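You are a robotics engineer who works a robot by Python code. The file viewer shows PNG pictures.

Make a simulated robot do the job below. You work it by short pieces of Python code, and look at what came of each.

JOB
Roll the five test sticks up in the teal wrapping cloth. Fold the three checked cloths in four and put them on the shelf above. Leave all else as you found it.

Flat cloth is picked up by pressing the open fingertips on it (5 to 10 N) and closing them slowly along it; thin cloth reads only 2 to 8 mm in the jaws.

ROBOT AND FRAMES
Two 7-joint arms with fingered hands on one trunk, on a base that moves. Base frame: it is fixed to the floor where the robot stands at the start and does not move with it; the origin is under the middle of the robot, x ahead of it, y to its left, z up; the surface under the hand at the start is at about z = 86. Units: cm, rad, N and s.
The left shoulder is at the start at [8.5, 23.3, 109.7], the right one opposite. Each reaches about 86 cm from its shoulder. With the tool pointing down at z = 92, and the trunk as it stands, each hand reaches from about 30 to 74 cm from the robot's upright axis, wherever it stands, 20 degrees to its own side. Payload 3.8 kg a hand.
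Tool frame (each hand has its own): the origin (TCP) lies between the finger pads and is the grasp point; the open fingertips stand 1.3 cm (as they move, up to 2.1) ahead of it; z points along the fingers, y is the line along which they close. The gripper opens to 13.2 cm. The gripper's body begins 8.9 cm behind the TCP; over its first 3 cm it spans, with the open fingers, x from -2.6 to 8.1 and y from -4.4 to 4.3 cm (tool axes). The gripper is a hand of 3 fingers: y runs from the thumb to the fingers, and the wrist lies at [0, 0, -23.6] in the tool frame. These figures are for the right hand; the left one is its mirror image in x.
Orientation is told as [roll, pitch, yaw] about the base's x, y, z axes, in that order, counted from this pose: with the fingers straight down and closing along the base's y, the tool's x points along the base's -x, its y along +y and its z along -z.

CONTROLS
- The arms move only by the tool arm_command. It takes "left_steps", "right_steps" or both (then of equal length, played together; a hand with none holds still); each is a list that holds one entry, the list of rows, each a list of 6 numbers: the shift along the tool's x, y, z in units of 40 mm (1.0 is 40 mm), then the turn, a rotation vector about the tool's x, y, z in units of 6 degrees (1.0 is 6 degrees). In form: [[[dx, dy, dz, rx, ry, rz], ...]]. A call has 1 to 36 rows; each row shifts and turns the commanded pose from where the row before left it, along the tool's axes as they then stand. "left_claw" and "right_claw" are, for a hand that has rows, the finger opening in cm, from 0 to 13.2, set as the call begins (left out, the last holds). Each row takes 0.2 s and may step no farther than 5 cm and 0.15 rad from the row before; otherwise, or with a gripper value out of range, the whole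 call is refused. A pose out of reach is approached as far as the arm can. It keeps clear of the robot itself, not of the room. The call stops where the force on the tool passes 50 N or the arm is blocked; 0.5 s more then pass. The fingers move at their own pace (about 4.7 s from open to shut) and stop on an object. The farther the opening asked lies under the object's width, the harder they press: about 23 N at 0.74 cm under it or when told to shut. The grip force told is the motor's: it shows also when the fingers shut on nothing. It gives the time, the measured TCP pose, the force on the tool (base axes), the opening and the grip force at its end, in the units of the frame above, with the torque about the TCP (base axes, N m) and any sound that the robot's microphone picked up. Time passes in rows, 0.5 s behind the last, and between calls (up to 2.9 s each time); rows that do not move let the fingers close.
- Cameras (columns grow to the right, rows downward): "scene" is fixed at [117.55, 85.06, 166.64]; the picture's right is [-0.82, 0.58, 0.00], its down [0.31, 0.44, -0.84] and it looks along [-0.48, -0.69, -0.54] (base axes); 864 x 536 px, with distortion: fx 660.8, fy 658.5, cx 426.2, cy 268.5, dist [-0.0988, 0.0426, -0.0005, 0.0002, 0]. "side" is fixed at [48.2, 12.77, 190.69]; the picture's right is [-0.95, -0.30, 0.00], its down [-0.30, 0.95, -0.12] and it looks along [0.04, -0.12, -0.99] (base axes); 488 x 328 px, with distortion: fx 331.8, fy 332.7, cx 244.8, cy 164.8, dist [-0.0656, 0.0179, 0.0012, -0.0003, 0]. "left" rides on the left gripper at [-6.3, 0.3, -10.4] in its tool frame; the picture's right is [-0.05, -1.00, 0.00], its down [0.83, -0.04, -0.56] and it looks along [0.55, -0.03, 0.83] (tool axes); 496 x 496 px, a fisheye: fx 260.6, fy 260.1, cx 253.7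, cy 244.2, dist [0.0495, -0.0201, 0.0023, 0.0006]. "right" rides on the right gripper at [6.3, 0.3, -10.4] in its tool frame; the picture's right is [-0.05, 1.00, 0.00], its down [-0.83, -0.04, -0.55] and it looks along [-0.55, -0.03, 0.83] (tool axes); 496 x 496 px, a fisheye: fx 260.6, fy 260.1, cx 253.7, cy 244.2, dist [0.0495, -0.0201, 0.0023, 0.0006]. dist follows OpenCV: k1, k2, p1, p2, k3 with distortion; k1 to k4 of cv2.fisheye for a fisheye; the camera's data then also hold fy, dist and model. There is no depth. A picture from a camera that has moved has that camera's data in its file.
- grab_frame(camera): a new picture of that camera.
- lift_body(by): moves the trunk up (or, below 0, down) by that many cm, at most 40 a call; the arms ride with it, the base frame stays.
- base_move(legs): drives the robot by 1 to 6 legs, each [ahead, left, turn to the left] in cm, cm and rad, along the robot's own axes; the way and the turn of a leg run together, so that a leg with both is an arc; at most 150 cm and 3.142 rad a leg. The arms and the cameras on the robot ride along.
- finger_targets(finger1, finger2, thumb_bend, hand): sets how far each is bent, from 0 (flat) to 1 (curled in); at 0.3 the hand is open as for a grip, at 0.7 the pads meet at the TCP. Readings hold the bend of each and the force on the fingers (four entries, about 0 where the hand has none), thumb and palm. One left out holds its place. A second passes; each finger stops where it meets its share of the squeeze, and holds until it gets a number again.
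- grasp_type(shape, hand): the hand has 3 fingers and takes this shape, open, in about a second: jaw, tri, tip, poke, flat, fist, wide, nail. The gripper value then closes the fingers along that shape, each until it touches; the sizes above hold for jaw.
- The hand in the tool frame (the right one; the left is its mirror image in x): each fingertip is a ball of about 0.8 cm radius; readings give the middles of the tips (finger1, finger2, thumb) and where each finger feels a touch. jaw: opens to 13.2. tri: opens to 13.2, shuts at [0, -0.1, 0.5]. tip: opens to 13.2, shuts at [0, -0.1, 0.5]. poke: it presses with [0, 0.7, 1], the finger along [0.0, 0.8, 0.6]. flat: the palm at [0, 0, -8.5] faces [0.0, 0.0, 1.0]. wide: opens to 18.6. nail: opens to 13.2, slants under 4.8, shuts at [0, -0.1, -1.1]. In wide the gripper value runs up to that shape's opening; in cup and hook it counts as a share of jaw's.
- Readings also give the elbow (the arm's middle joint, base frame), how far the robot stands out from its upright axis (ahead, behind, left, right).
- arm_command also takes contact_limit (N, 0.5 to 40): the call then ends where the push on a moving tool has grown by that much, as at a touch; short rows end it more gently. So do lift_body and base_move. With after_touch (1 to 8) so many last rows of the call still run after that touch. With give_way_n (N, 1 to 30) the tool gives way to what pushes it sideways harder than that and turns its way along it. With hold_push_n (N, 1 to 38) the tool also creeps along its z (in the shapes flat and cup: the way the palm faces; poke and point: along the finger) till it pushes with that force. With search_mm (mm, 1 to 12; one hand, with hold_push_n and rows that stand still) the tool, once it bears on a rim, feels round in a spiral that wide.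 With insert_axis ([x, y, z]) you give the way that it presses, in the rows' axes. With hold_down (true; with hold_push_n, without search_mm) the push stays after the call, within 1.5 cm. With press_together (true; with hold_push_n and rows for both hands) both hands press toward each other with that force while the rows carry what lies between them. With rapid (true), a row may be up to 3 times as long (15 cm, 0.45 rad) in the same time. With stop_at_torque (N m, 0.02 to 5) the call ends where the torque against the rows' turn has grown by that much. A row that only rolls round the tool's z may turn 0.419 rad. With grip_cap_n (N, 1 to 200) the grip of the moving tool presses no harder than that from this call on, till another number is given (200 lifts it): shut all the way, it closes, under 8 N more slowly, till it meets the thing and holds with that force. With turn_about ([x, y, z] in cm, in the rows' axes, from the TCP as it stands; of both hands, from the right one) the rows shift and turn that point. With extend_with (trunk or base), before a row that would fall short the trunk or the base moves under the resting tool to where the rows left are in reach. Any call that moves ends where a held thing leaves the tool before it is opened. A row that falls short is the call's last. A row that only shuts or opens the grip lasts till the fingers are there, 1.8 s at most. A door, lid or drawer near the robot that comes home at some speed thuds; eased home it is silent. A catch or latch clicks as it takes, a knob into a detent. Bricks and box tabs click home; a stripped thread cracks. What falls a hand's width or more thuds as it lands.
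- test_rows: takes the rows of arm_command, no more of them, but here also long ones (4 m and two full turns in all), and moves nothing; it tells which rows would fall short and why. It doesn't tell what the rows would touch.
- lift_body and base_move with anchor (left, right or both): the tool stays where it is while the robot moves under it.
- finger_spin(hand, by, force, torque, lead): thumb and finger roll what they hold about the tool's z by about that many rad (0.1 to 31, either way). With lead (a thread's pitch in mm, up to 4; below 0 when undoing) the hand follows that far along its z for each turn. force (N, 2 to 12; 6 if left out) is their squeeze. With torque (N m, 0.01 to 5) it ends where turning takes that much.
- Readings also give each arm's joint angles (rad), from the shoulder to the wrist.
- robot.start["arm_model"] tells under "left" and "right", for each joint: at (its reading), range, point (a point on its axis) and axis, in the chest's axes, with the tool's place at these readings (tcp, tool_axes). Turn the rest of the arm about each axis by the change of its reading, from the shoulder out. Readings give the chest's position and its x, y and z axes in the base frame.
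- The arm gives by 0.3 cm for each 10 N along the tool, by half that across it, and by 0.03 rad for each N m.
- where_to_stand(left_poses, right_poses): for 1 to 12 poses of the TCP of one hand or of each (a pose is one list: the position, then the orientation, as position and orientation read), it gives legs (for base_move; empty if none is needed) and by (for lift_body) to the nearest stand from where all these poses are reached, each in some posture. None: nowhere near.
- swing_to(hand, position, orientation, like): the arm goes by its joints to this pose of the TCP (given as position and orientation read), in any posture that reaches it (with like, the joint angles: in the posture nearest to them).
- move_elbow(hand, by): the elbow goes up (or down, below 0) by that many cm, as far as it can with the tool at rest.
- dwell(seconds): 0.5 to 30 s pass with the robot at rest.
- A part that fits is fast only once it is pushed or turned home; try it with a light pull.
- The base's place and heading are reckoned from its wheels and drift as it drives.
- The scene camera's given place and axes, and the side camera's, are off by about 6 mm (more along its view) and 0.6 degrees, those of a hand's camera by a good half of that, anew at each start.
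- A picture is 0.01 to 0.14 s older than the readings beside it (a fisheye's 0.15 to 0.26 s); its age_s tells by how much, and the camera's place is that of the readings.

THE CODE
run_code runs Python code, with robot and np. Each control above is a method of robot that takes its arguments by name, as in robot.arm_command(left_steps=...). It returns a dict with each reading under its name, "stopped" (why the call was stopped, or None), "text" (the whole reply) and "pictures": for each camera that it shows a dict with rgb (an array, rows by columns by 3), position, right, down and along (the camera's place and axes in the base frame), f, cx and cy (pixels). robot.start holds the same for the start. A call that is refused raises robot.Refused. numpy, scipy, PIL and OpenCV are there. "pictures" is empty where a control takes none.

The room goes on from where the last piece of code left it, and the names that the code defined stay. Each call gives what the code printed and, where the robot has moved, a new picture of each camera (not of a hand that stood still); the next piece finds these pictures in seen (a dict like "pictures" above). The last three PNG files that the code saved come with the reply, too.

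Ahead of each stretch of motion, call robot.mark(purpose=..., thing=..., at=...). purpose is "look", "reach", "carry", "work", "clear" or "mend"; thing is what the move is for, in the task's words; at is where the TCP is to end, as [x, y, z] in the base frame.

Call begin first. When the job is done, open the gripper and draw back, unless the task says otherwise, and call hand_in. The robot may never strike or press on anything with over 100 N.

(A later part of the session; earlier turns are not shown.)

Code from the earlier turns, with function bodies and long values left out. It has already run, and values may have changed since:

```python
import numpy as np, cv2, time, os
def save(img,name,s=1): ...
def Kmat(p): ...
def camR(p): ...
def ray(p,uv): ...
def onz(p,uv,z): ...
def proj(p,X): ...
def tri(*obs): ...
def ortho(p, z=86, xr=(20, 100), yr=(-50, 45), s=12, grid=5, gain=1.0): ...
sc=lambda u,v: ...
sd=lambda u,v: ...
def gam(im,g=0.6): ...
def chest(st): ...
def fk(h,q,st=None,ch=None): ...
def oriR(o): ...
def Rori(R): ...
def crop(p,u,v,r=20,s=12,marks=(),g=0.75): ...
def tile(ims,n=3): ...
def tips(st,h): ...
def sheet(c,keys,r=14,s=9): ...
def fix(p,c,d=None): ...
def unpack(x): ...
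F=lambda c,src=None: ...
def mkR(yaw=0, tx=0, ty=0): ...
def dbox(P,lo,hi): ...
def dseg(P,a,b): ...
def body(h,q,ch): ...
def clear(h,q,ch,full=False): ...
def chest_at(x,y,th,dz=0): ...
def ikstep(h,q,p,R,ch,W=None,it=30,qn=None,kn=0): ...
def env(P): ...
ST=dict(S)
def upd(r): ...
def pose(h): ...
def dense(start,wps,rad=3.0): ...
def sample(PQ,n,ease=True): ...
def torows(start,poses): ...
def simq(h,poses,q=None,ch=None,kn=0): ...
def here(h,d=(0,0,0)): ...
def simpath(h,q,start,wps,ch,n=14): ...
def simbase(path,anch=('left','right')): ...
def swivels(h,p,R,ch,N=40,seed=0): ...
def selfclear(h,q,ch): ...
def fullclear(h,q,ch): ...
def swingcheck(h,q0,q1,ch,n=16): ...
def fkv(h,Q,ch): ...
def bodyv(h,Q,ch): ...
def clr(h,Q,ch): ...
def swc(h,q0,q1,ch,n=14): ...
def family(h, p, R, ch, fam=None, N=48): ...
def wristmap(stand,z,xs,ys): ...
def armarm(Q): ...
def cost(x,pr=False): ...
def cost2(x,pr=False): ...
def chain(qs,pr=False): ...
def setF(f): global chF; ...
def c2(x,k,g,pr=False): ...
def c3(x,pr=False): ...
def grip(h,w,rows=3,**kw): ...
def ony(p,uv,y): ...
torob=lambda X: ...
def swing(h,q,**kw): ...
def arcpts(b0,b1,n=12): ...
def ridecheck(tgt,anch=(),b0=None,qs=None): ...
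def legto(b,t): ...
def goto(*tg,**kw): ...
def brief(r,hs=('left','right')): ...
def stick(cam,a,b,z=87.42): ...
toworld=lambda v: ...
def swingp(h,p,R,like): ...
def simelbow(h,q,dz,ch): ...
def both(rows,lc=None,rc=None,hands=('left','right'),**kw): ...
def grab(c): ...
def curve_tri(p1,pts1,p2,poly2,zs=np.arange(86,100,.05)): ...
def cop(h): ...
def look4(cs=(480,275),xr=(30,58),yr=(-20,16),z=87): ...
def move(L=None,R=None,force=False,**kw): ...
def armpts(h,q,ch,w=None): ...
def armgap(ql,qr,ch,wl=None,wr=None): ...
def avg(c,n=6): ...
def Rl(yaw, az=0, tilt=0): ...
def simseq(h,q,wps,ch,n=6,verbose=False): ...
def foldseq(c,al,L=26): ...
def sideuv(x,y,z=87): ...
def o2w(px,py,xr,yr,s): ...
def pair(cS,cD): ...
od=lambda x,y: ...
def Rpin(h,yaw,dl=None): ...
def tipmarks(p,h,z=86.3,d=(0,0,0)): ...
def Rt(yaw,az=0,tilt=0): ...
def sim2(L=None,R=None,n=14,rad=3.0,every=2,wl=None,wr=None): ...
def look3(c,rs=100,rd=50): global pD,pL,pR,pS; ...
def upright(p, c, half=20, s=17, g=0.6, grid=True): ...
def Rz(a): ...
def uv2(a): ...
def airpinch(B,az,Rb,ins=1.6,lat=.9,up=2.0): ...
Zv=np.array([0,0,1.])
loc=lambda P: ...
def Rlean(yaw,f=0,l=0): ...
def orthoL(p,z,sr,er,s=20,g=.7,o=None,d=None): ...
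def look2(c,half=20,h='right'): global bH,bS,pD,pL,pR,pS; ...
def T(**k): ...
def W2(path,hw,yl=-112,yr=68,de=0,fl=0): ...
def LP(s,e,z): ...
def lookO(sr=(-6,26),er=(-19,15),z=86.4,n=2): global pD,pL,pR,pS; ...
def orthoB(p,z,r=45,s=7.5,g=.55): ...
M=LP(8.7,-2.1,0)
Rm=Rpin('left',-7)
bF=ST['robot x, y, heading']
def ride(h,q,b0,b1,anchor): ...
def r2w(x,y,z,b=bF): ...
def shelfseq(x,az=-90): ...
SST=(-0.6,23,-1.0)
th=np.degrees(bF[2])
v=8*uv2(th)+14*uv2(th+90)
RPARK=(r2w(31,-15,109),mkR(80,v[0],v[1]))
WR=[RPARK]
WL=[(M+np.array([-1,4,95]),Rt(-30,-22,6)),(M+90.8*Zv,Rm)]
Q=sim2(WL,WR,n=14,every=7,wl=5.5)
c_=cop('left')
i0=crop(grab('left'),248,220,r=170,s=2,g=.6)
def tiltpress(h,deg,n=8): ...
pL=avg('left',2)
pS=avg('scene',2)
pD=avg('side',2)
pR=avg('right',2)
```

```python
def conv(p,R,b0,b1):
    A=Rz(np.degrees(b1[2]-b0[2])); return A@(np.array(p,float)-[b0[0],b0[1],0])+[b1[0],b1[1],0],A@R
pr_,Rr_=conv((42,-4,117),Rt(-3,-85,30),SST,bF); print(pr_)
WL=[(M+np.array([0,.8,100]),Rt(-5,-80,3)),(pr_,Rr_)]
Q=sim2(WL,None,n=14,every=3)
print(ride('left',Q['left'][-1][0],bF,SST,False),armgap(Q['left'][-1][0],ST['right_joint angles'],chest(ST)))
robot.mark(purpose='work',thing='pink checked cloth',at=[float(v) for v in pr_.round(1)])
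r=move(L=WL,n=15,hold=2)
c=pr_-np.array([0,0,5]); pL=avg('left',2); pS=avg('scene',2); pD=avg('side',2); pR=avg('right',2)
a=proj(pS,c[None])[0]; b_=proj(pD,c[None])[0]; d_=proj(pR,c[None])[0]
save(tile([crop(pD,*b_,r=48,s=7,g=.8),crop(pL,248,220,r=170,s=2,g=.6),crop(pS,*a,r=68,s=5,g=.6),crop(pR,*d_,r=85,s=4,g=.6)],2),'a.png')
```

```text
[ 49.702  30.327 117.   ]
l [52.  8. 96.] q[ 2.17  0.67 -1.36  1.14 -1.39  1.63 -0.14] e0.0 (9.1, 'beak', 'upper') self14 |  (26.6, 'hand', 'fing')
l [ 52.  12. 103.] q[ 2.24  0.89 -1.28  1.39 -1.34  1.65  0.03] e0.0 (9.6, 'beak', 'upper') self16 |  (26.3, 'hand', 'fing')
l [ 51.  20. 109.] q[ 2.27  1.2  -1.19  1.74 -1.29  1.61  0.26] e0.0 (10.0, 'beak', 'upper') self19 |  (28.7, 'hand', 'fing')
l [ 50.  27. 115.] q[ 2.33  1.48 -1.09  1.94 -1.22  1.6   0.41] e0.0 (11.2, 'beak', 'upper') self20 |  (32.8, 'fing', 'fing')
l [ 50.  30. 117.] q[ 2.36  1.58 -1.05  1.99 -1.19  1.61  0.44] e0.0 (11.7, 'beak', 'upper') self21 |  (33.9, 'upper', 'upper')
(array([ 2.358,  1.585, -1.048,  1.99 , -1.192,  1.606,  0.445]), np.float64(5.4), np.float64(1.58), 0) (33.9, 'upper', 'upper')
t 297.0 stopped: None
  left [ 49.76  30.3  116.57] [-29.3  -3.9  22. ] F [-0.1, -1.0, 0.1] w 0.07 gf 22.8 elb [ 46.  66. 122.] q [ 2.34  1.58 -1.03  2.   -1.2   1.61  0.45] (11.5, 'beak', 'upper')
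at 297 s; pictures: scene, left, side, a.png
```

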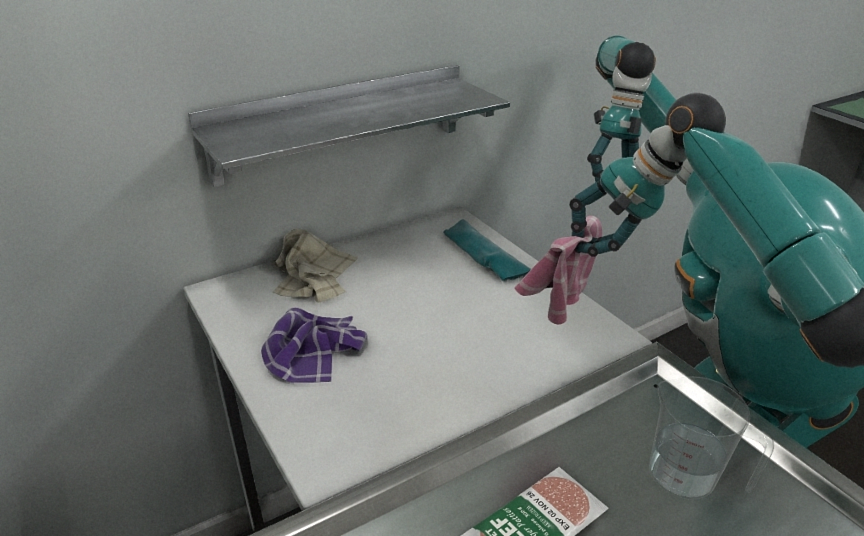

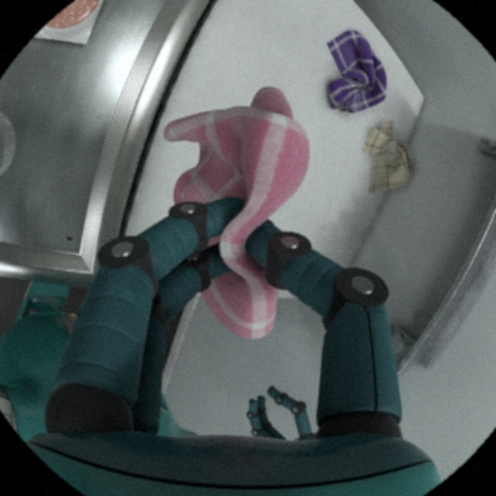

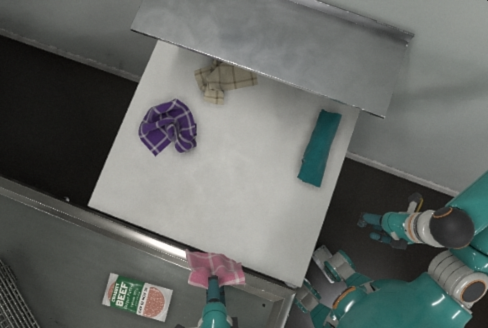

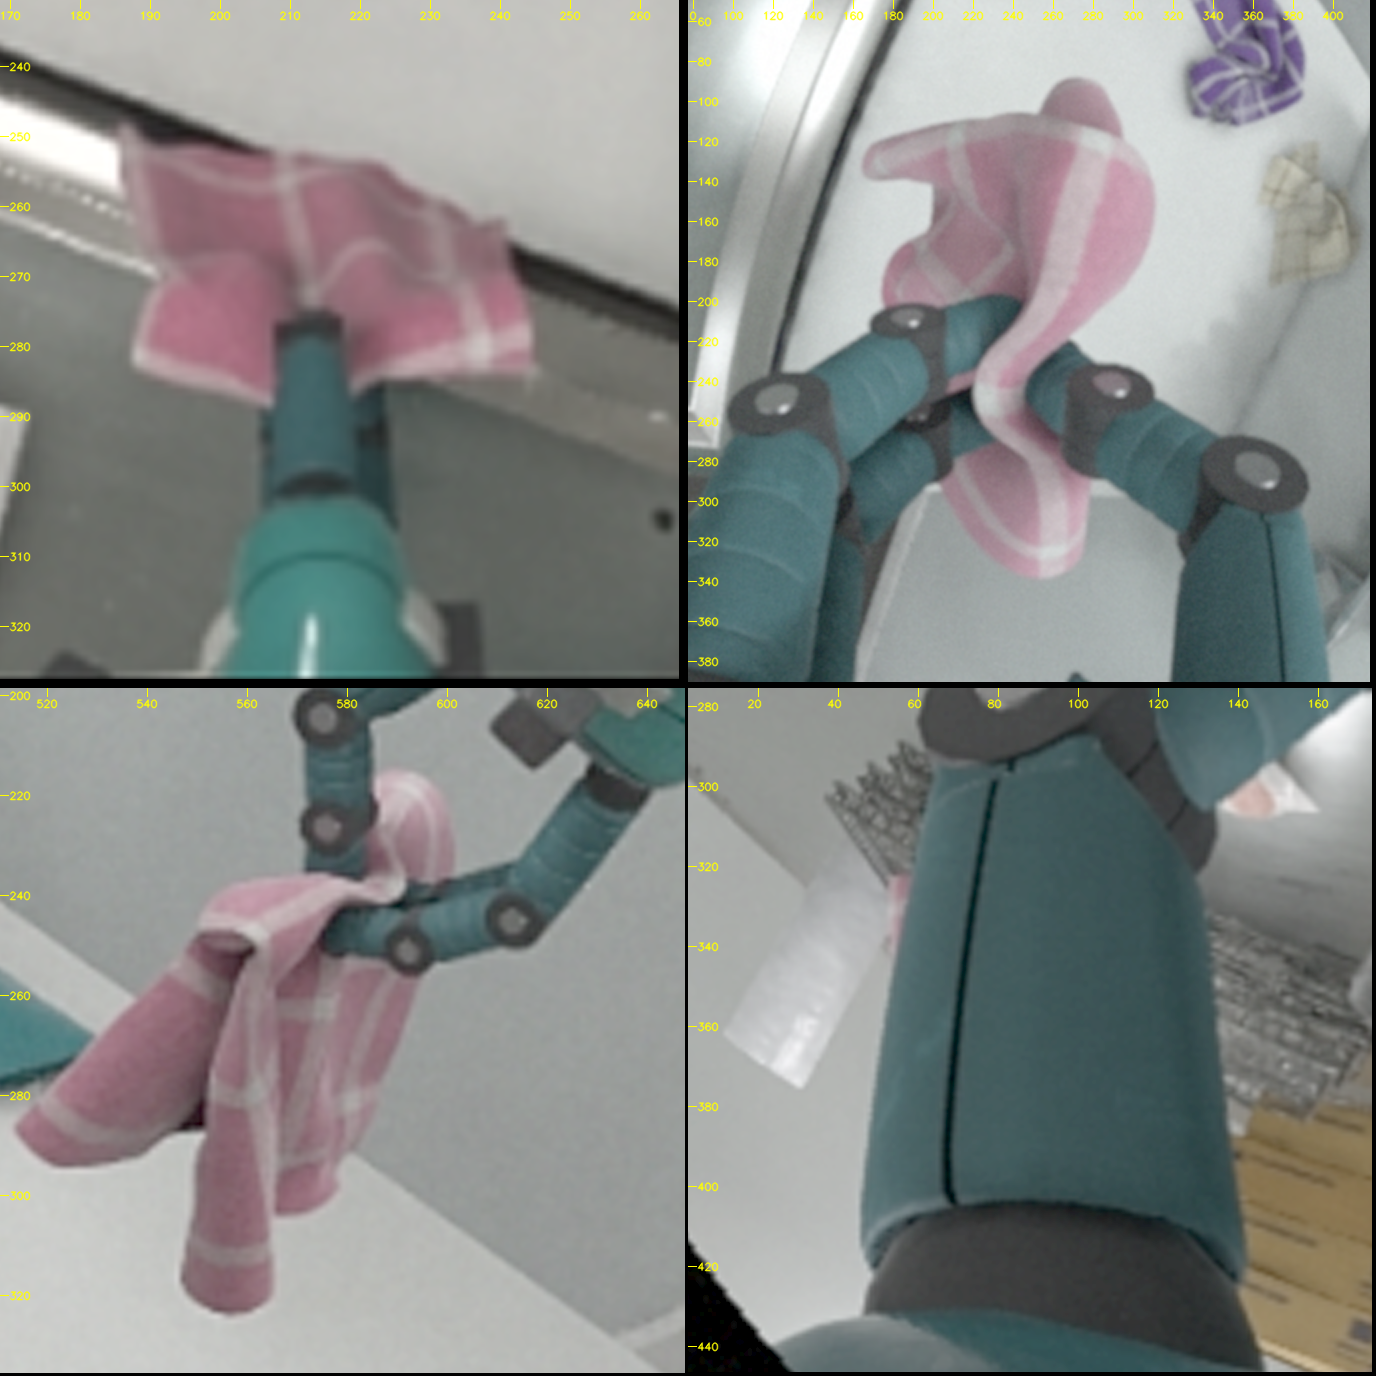

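```python
p,R=pose('left'); A_=Rz(np.degrees(SST[2]-bF[2]))
for nm,k in[('lead crease',dict(L=(168,130),S=(556,323))),('trail crease',dict(L=(272,89),S=(515,287))),('trail crease',dict(D=(186,248),S=(515,287))),('lead mid',dict(L=(178,185),S=(572,304))),('fold crease end',dict(L=(285,120),S=(563,250))),('trail open',dict(D=(241,262),S=(556,283)))]:
    P,e=T(**k); print(nm,(A_@(P-p)).round(1),e)
robot.mark(purpose='carry',thing='pink checked cloth',at=[63,-22,122])
r=goto(SST)
pL=avg('left',2); pS=avg('scene',3); pD=avg('side',3)
save(tile([ortho(pD,119.7,(20,90),(-42,0),14,gain=1.2),ortho(pS,119.7,(20,90),(-42,0),14,gain=1.5)],2),'a.png')
```

```text
lead crease [  4.1  -0.5 -13. ] [0.53, 0.53]
trail crease [ 6.9 -6.9 -7.1] [0.43, 0.43]
trail crease [ 6.7 -7.5 -7. ] [0.15, 0.15]
lead mid [ -0.7  -0.2 -12.1] [0.13, 0.13]
fold crease end [ 5.3 -1.4  0.9] [0.21, 0.21]
trail open [ -5.3  -3.4 -11.8] [1.42, 1.42]
base [-0.37  22.47  -0.992] chest [1.68, 19.3, 108.16]
t 299.1 stopped: None
  left [ 42.36  -3.88 116.58] [-29.8  -4.   -1.5] F [-0.6, -0.9, -0.3] w 0.07 gf 22.4 elb [ 53.  31. 122.] q [ 2.33  1.59 -1.03  2.   -1.2   1.6   0.45] (15.5, 'shelf', 'hand')
  right [  4.08 -11.31 109.05] [-12.7  -9.4  57.3] F [0.2, -0.2, 0.1] w 2.4 gf 0.0 elb [-29. -23. 124.] q [ 2.51  1.57 -1.17  2.36 -0.85  1.51  1.05] (4.2, 'wall', 'upper')
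at 299 s; pictures: scene, right, left, side, a.png
```

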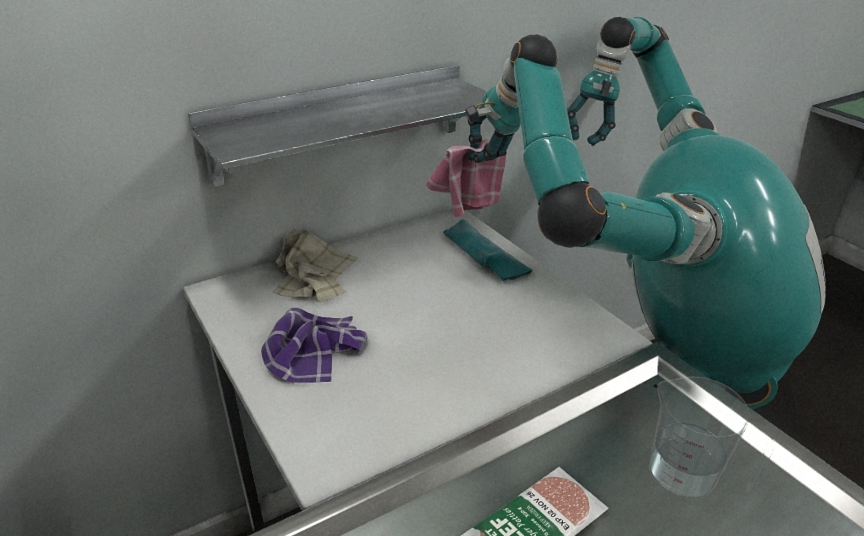

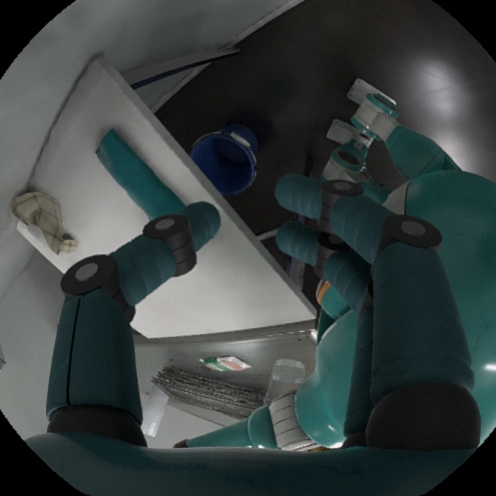

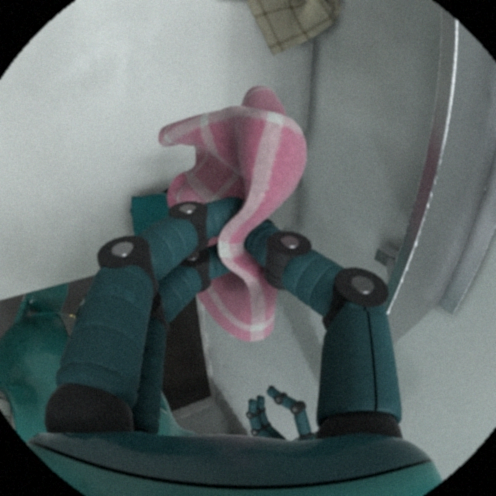

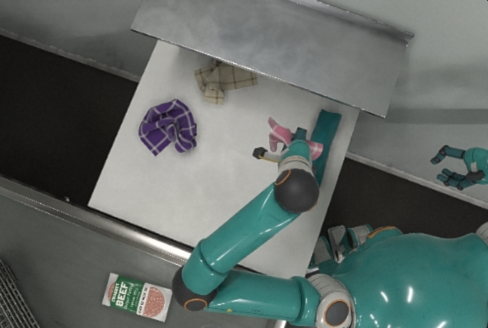

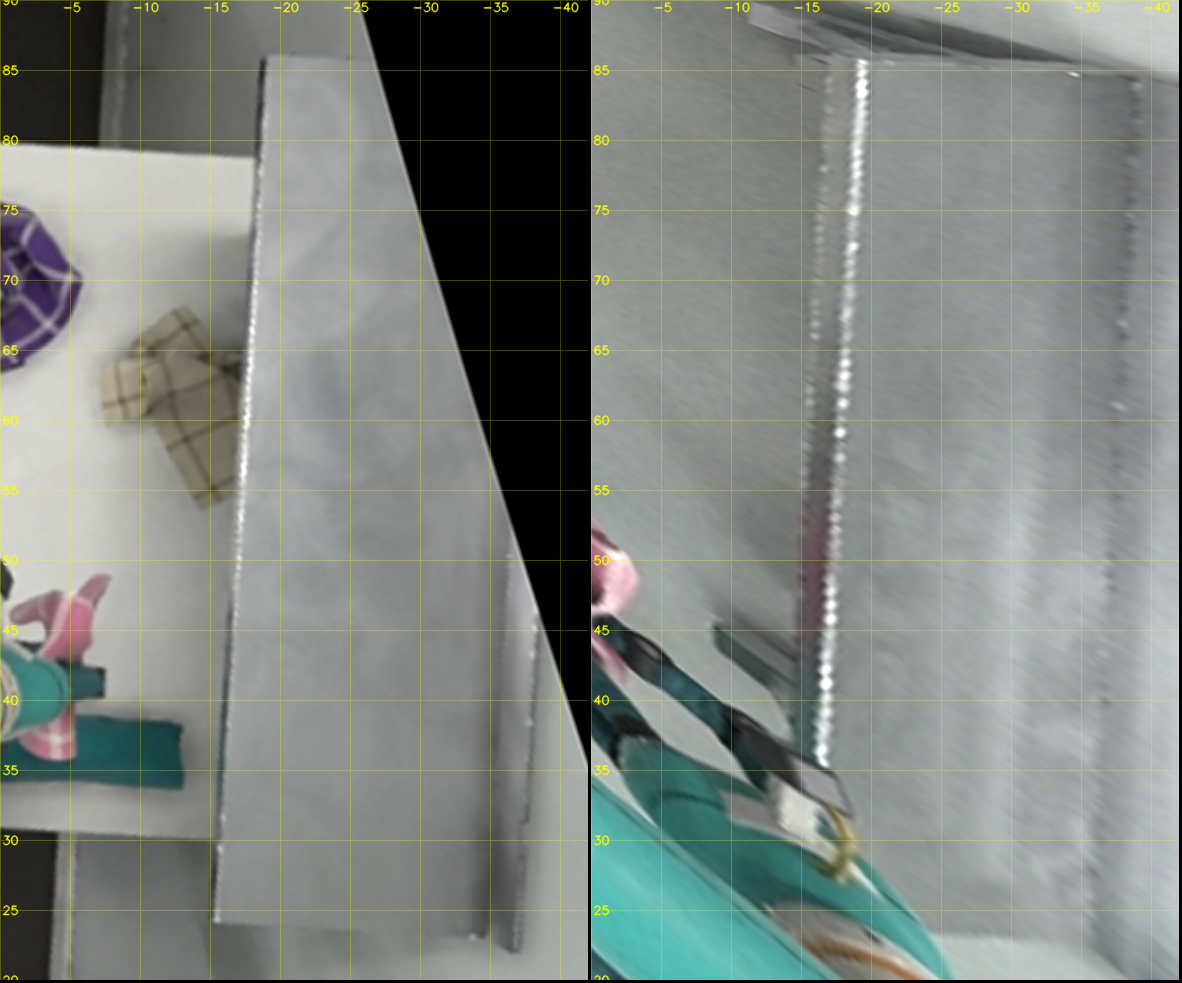

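```python
XS=62.5
WL=[((53,-4,129),Rt(-3,-88,45)),((60.5,-13,135),Rt(-3,-90,58)),((XS,-25,134.2),Rt(-3,-91,66))]
Q=sim2(WL,None,n=13,every=3)
o=simseq('left',Q['left'][-1][0],[((XS-.3,-31,132.5),Rt(-3,-91,68))],chest(ST),verbose=True)
r=move(L=WL,n=14,hold=2)
def lookS(c,r=48):
    global pL,pR,pS,pD
    pL=avg('left',2); pS=avg('scene',3); pD=avg('side',2); c=np.array(c,float)
    a=proj(pS,c[None])[0]; b_=proj(pD,c[None])[0]
    save(tile([crop(pD,*b_,r=56,s=6,g=.8),crop(pL,248,200,r=170,s=2,g=.6),crop(pS,*a,r=56,s=6,g=.6),ortho(pS,120.2,(c[0]-17,c[0]+17),(-44,-10),20,gain=1.5)],2),'a.png')
lookS((XS,-27,128))
```

```text
l [ 48.  -4. 123.] q[ 2.36  1.63 -0.99  1.77 -1.2   1.61  0.22] e0.0 (15.7, 'frz', 'upper') self21 |  (33.9, 'upper', 'upper')
l [ 55.  -6. 130.] q[ 2.39  1.56 -0.96  1.43 -1.25  1.58 -0.02] e0.0 (15.7, 'frz', 'upper') self21 |  (33.9, 'upper', 'upper')
l [ 60. -14. 135.] q[ 2.4   1.35 -0.96  1.02 -1.32  1.44 -0.24] e0.0 (15.7, 'frz', 'upper') self20 |  (33.8, 'upper', 'upper')
l [ 62. -24. 134.] q[ 2.38  1.11 -0.96  0.69 -1.34  1.26 -0.41] e0.0 (15.7, 'shelf', 'hand') self18 |  (33.9, 'upper', 'upper')
l [ 62. -25. 134.] q[ 2.39  1.06 -0.96  0.61 -1.34  1.24 -0.46] e0.0 (15.2, 'shelf', 'hand') self18 |  (33.9, 'upper', 'upper')
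   l [ 62.2 -31.  132.5] ((12.6, 'shelf', 'hand'), 0.4, np.float64(0.21)) [ 2.48  0.85 -1.38  0.24 -0.91  1.12 -0.68] [ 44.   9. 126.]
t 304.3 stopped: None
  left [ 62.51 -25.04 134.16] [-66.1  -1.7  -1.7] F [-1.3, 0.4, 0.3] w 0.07 gf 23.1 elb [ 49.  15. 125.] q [ 2.37  1.06 -0.92  0.62 -1.36  1.24 -0.45] (15.2, 'shelf', 'hand')
at 304 s; pictures: scene, left, side, a.png
```

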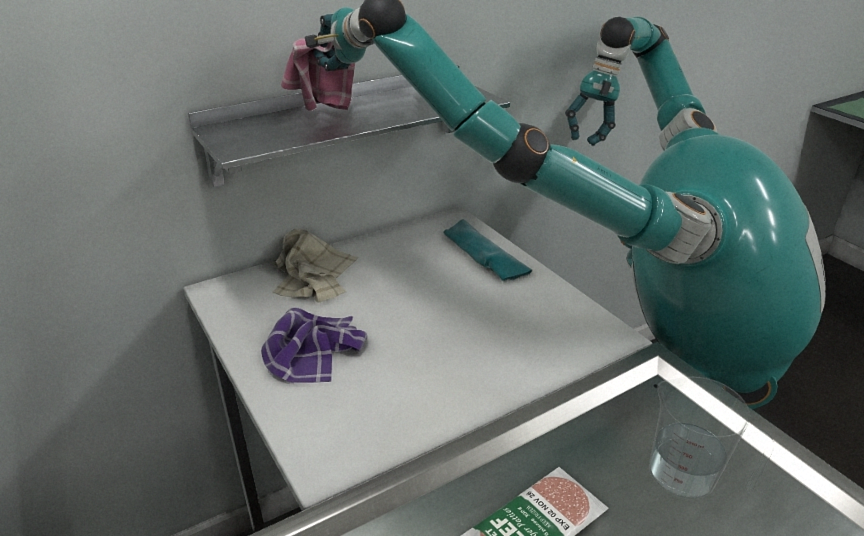

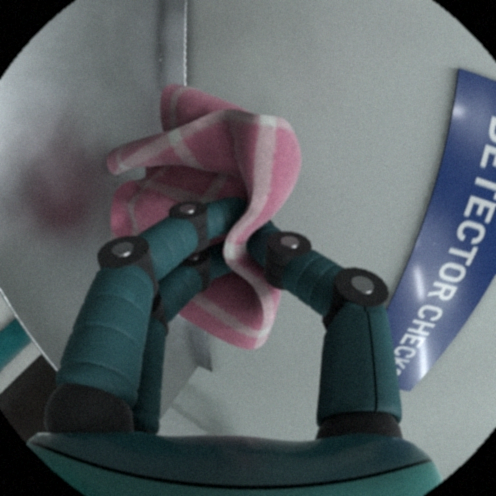

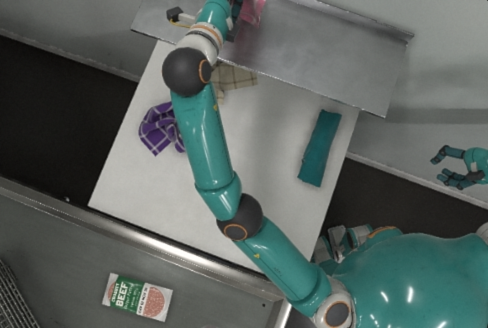

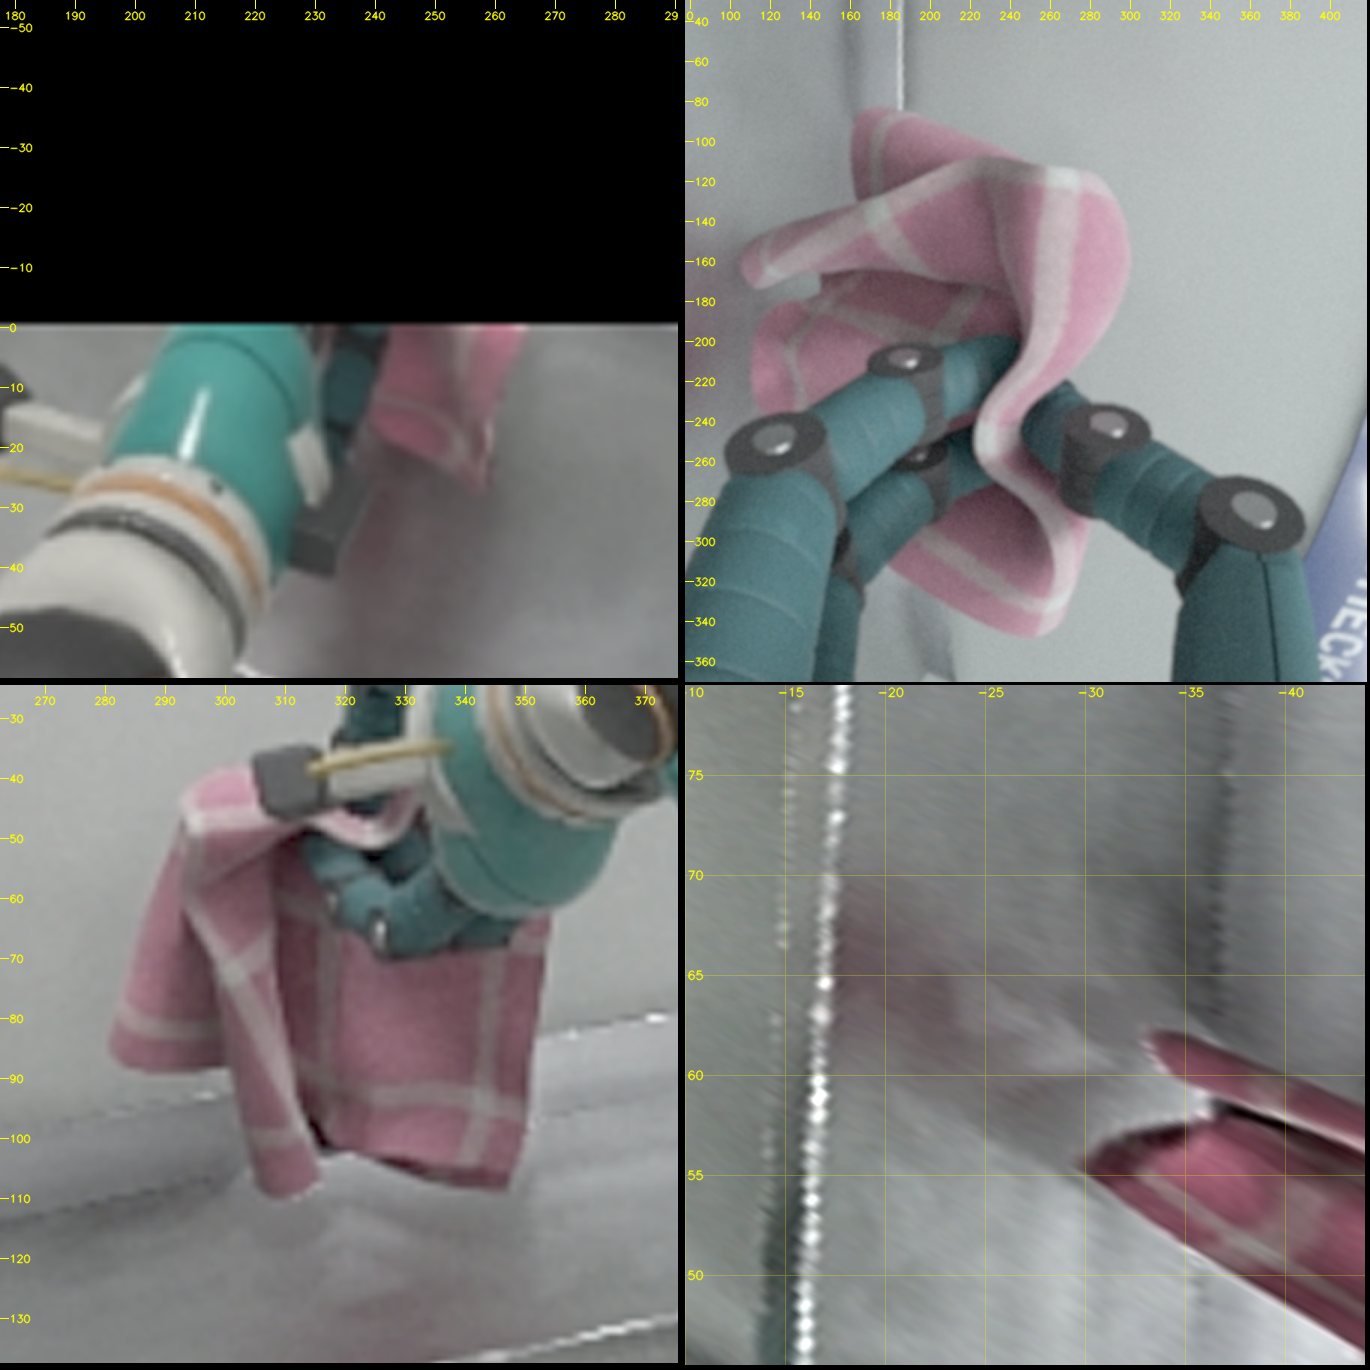

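```python
for nm,k in[('lead crease',dict(L=(113,163),S=(311,109))),('trail crease',dict(L=(170,86),S=(283,87))),('lead open',dict(D=(241,16),S=(347,109))),('trail open',dict(D=(259,27),S=(347,109))),('lead mid',dict(L=(145,175),S=(318,102))),('fold crease end',dict(L=(275,118),S=(295,47)))]:
    P,e=T(**k); print(nm,P.round(1),e)
```

```text
lead crease [ 64.3 -27.5 122.6] [0.01, 0.01]
trail crease [ 69.2 -28.8 127.6] [0.14, 0.14]
lead open [ 59.6 -25.5 123.2] [2.03, 2.03]
trail open [ 56.9 -26.8 121.3] [0.01, 0.01]
lead mid [ 62.  -30.1 122.8] [0.46, 0.46]
fold crease end [ 68.  -24.3 135.8] [0.09, 0.09]
at 304 s; pictures: none, as the robot has not moved
```

```python
WL=[((61.8,-31.3,133.3),Rt(-3,-85,72)),((61.8,-30.3,131.4),Rt(-3,-86,72)),((62.2,-25.2,129.7),Rt(-3,-90,66)),((62.5,-21.4,125.8),Rt(-3,-93,58)),((62.5,-20.3,123),Rt(-3,-93,52))]
Q=sim2(WL,None,n=14,every=2,rad=.8)
assert min(s[0][3] for s in Q['left'])>.35
r=move(L=WL,n=14,rad=.8,hold=1)
lookS((XS,-27,122))
```

```text
l [ 62. -28. 134.] q[ 2.34  1.04 -0.94  0.66 -1.4   1.13 -0.42] e0.0 (14.0, 'shelf', 'hand') self17 |  (33.9, 'upper', 'upper')
l [ 62. -31. 133.] q[ 2.31  1.   -0.96  0.69 -1.45  1.   -0.4 ] e0.0 (12.8, 'wall', 'hand') self17 |  (33.9, 'upper', 'upper')
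l [ 62. -29. 131.] q[ 2.23  1.1  -0.94  0.86 -1.42  1.01 -0.33] e0.0 (10.8, 'shelf', 'hand') self18 |  (33.9, 'upper', 'upper')
l [ 62. -26. 130.] q[ 2.22  1.17 -0.93  0.91 -1.36  1.11 -0.33] e0.0 (10.7, 'shelf', 'hand') self19 |  (33.9, 'upper', 'upper')
l [ 62. -23. 128.] q[ 2.19  1.23 -0.93  0.96 -1.32  1.2  -0.32] e0.0 (10.0, 'shelf', 'hand') self19 |  (33.9, 'upper', 'upper')
l [ 62. -21. 125.] q[ 2.18  1.26 -0.94  0.99 -1.3   1.29 -0.31] e0.0 (9.1, 'shelf', 'hand') self19 |  (34.0, 'upper', 'upper')
l [ 62. -20. 123.] q[ 2.17  1.27 -0.96  1.01 -1.31  1.33 -0.3 ] e0.0 (8.2, 'shelf', 'hand') self19 |  (34.0, 'upper', 'upper')
t 308.3 stopped: None
  left [ 62.56 -20.2  123.1 ] [-51.7  -0.1  -3.1] F [-1.0, -0.5, 0.4] w 0.07 gf 22.7 elb [ 53.  20. 120.] q [ 2.17  1.26 -0.96  1.   -1.32  1.34 -0.31] (8.3, 'shelf', 'hand')
at 308 s; pictures: scene, left, side, a.png
```

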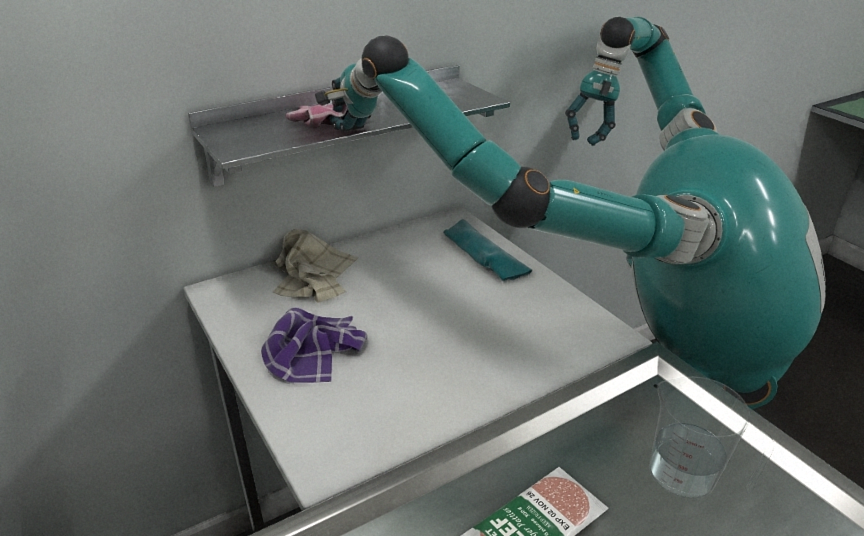

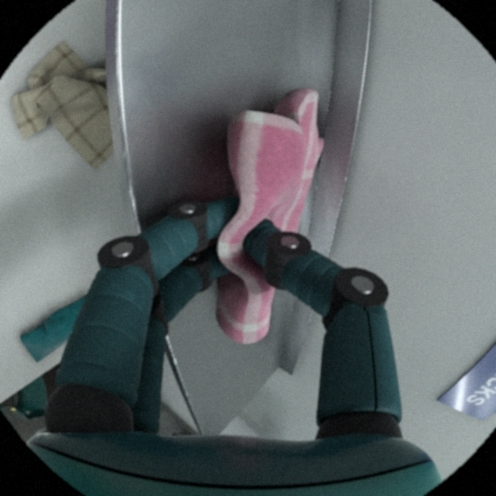

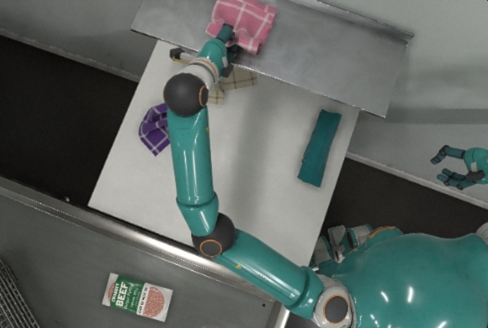

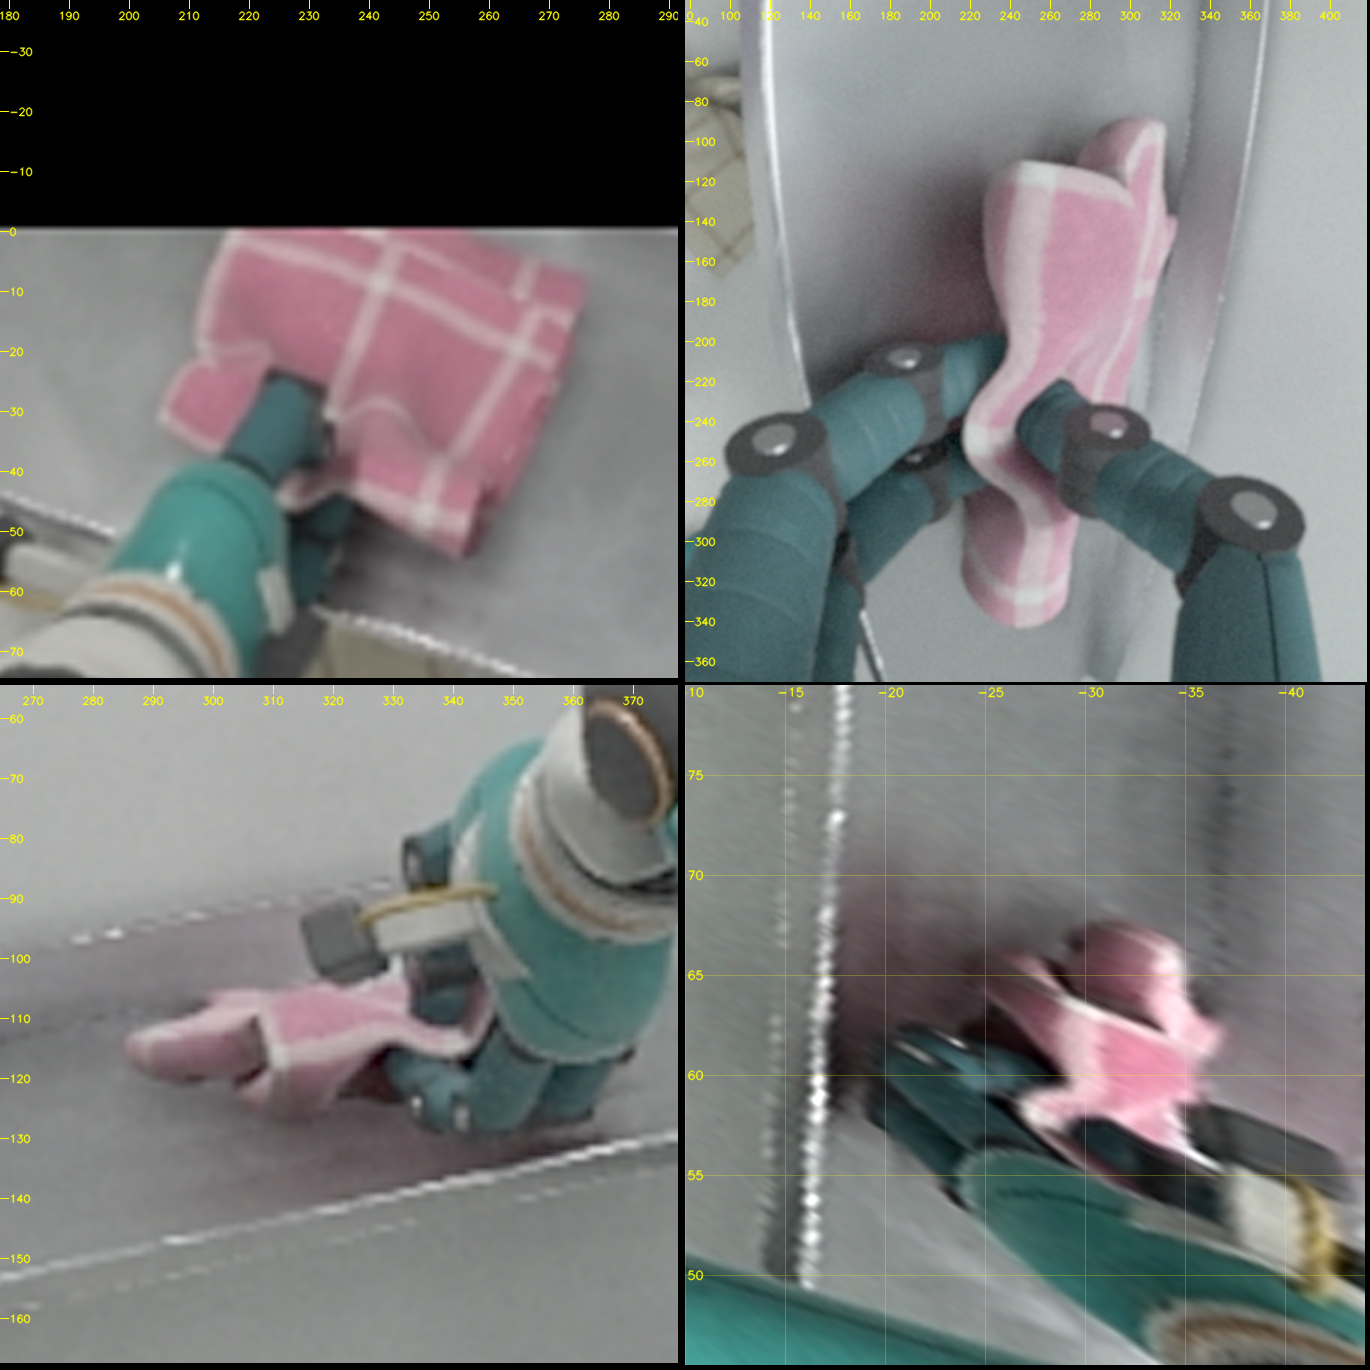

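```python
pL=avg('left',5); pS=avg('scene',6); pD=avg('side',5)
save(tile([ortho(pD,121,(50,76),(-39,-13),26,gain=1.2),ortho(pL,120.8,(50,76),(-39,-13),26,gain=1.5),crop(pS,312,114,r=33,s=10,g=.55),crop(pL,280,150,r=68,s=5,g=.6)],2),'a.png')
for nm,k in[('top crease tip',dict(L=(311,90),S=(286,114))),('fold crease end',dict(L=(245,115),S=(310,118))),('low crease',dict(L=(228,140),S=(312,126)))]:
    P,e=T(**k); print(nm,P.round(1),e)
print(onz(pL,(323,140),120.3))
```

```text
top crease tip [ 68.9 -28.8 122. ] [0.21, 0.21]
fold crease end [ 68.2 -19.6 123.9] [0.13, 0.13]
low crease [ 66.9 -21.4 121.6] [0.35, 0.35]
[ 64.155 -35.201 120.3  ]
at 308 s; pictures: a.png
```

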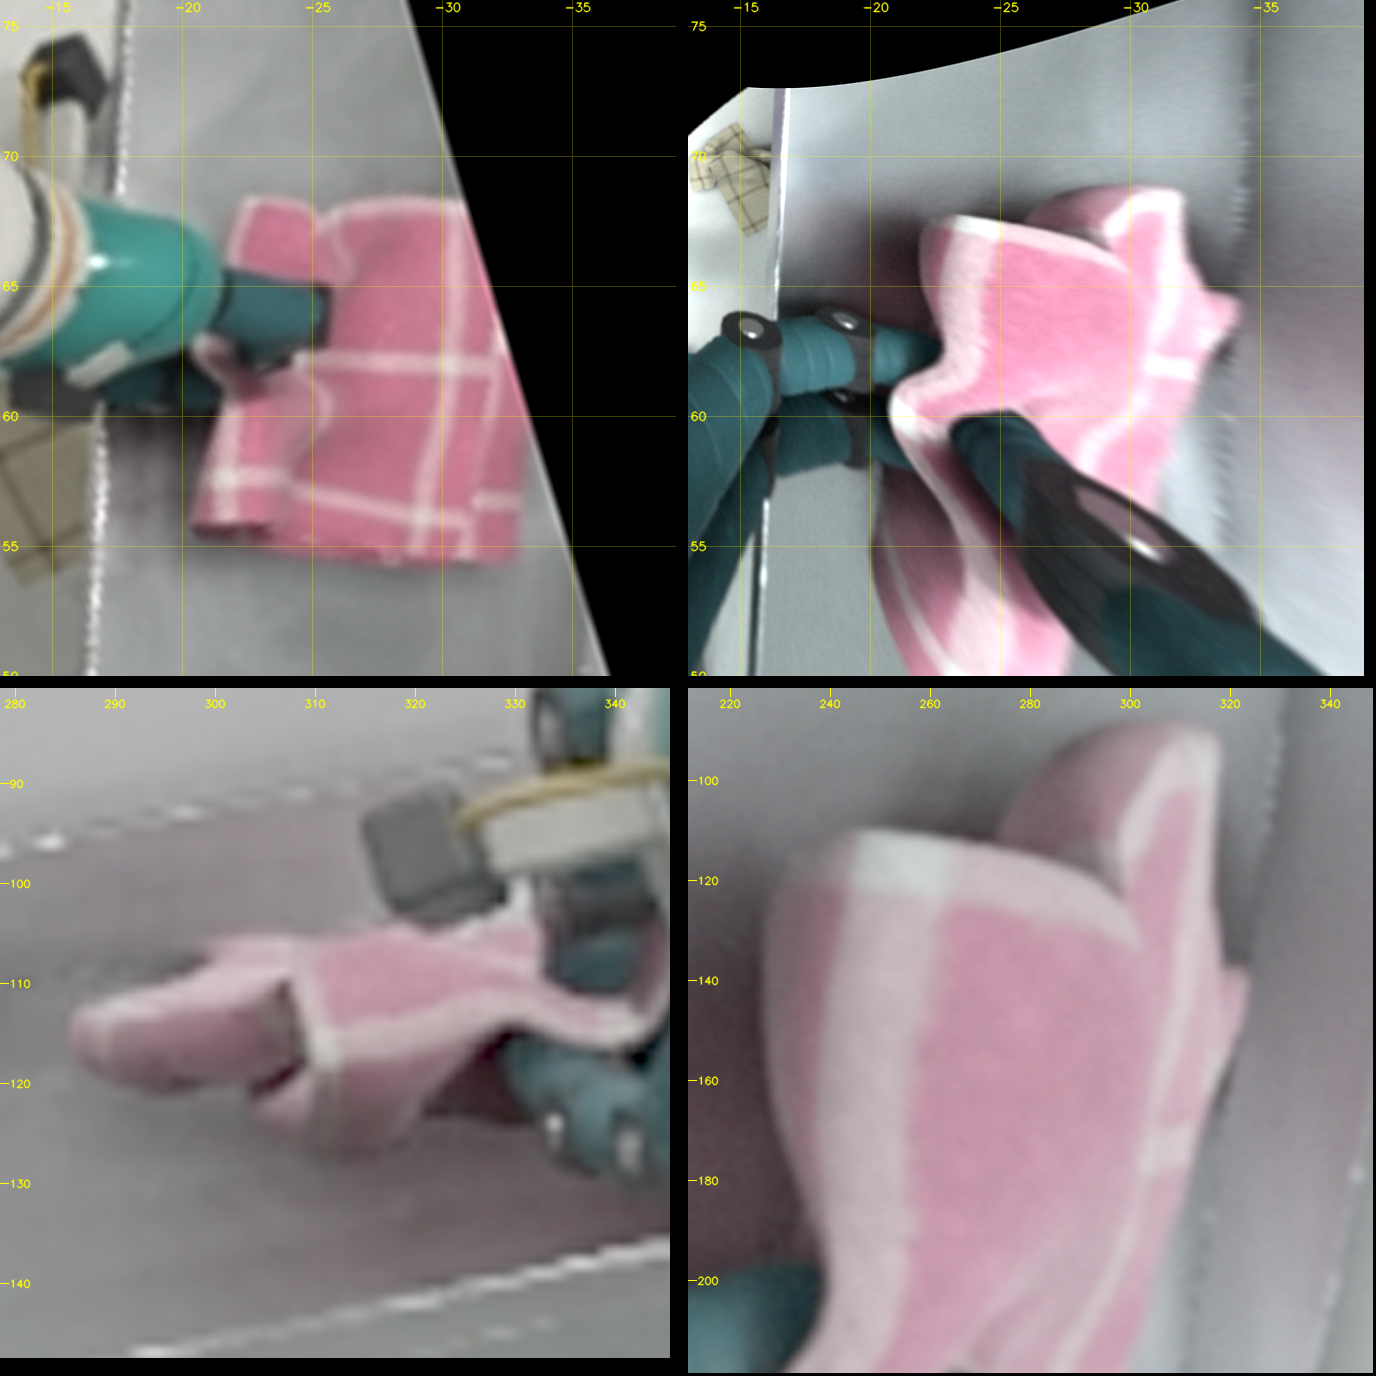

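```python
robot.mark(purpose='mend',thing='pink checked cloth',at=[62.5,-20.3,123])
WL=[((62.2,-24,130.5),Rt(-3,-90,58)),((61.6,-30.8,133.6),Rt(-3,-84,70))]
Q=sim2(WL,None,n=7,every=7,rad=1.5)
r=move(L=WL,n=7,rad=1.5,hold=1)
i0=crop(grab('left'),200,170,r=113,s=3,g=.6)
WL=[((61.3,-30.4,131.5),Rt(-3,-84,68)),((56,-27.5,130),Rt(-3,-88,60))]
Q=sim2(WL,None,n=7,every=7,rad=.8)
r=move(L=WL,n=7,rad=.8,hold=1)
pL=avg('left',2); pS=avg('scene',4); pD=avg('side',2)
save(tile([i0,crop(pL,200,170,r=113,s=3,g=.6),crop(pS,335,90,r=48,s=7,g=.55),ortho(pD,121,(44,70),(-39,-13),26,gain=1.2)],2),'a.png')
```

```text
l [ 62. -31. 134.] q[ 2.34  0.98 -0.97  0.66 -1.48  1.04 -0.39] e0.0 (12.8, 'wall', 'hand') self17 |  (33.9, 'upper', 'upper')
t 310.2 stopped: None
  left [ 61.55 -30.76 133.65] [-70.1  -8.6   3. ] F [-1.3, 0.4, 0.2] w 0.07 gf 23.0 elb [ 48.  13. 124.] q [ 2.34  0.99 -0.96  0.68 -1.49  1.04 -0.39] (12.8, 'wall', 'hand')
l [ 56. -27. 130.] q[ 2.31  1.1  -1.    1.   -1.47  1.2  -0.13] e0.0 (11.8, 'shelf', 'hand') self18 |  (33.9, 'upper', 'upper')
t 312.1 stopped: None
  left [ 55.99 -27.52 129.94] [-59.6  -4.1  -0.5] F [-1.2, -0.3, 0.4] w 0.07 gf 23.1 elb [ 50.  16. 124.] q [ 2.34  1.11 -1.05  0.98 -1.44  1.19 -0.14] (11.8, 'shelf', 'hand')
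at 312 s; pictures: scene, left, side, a.png
```

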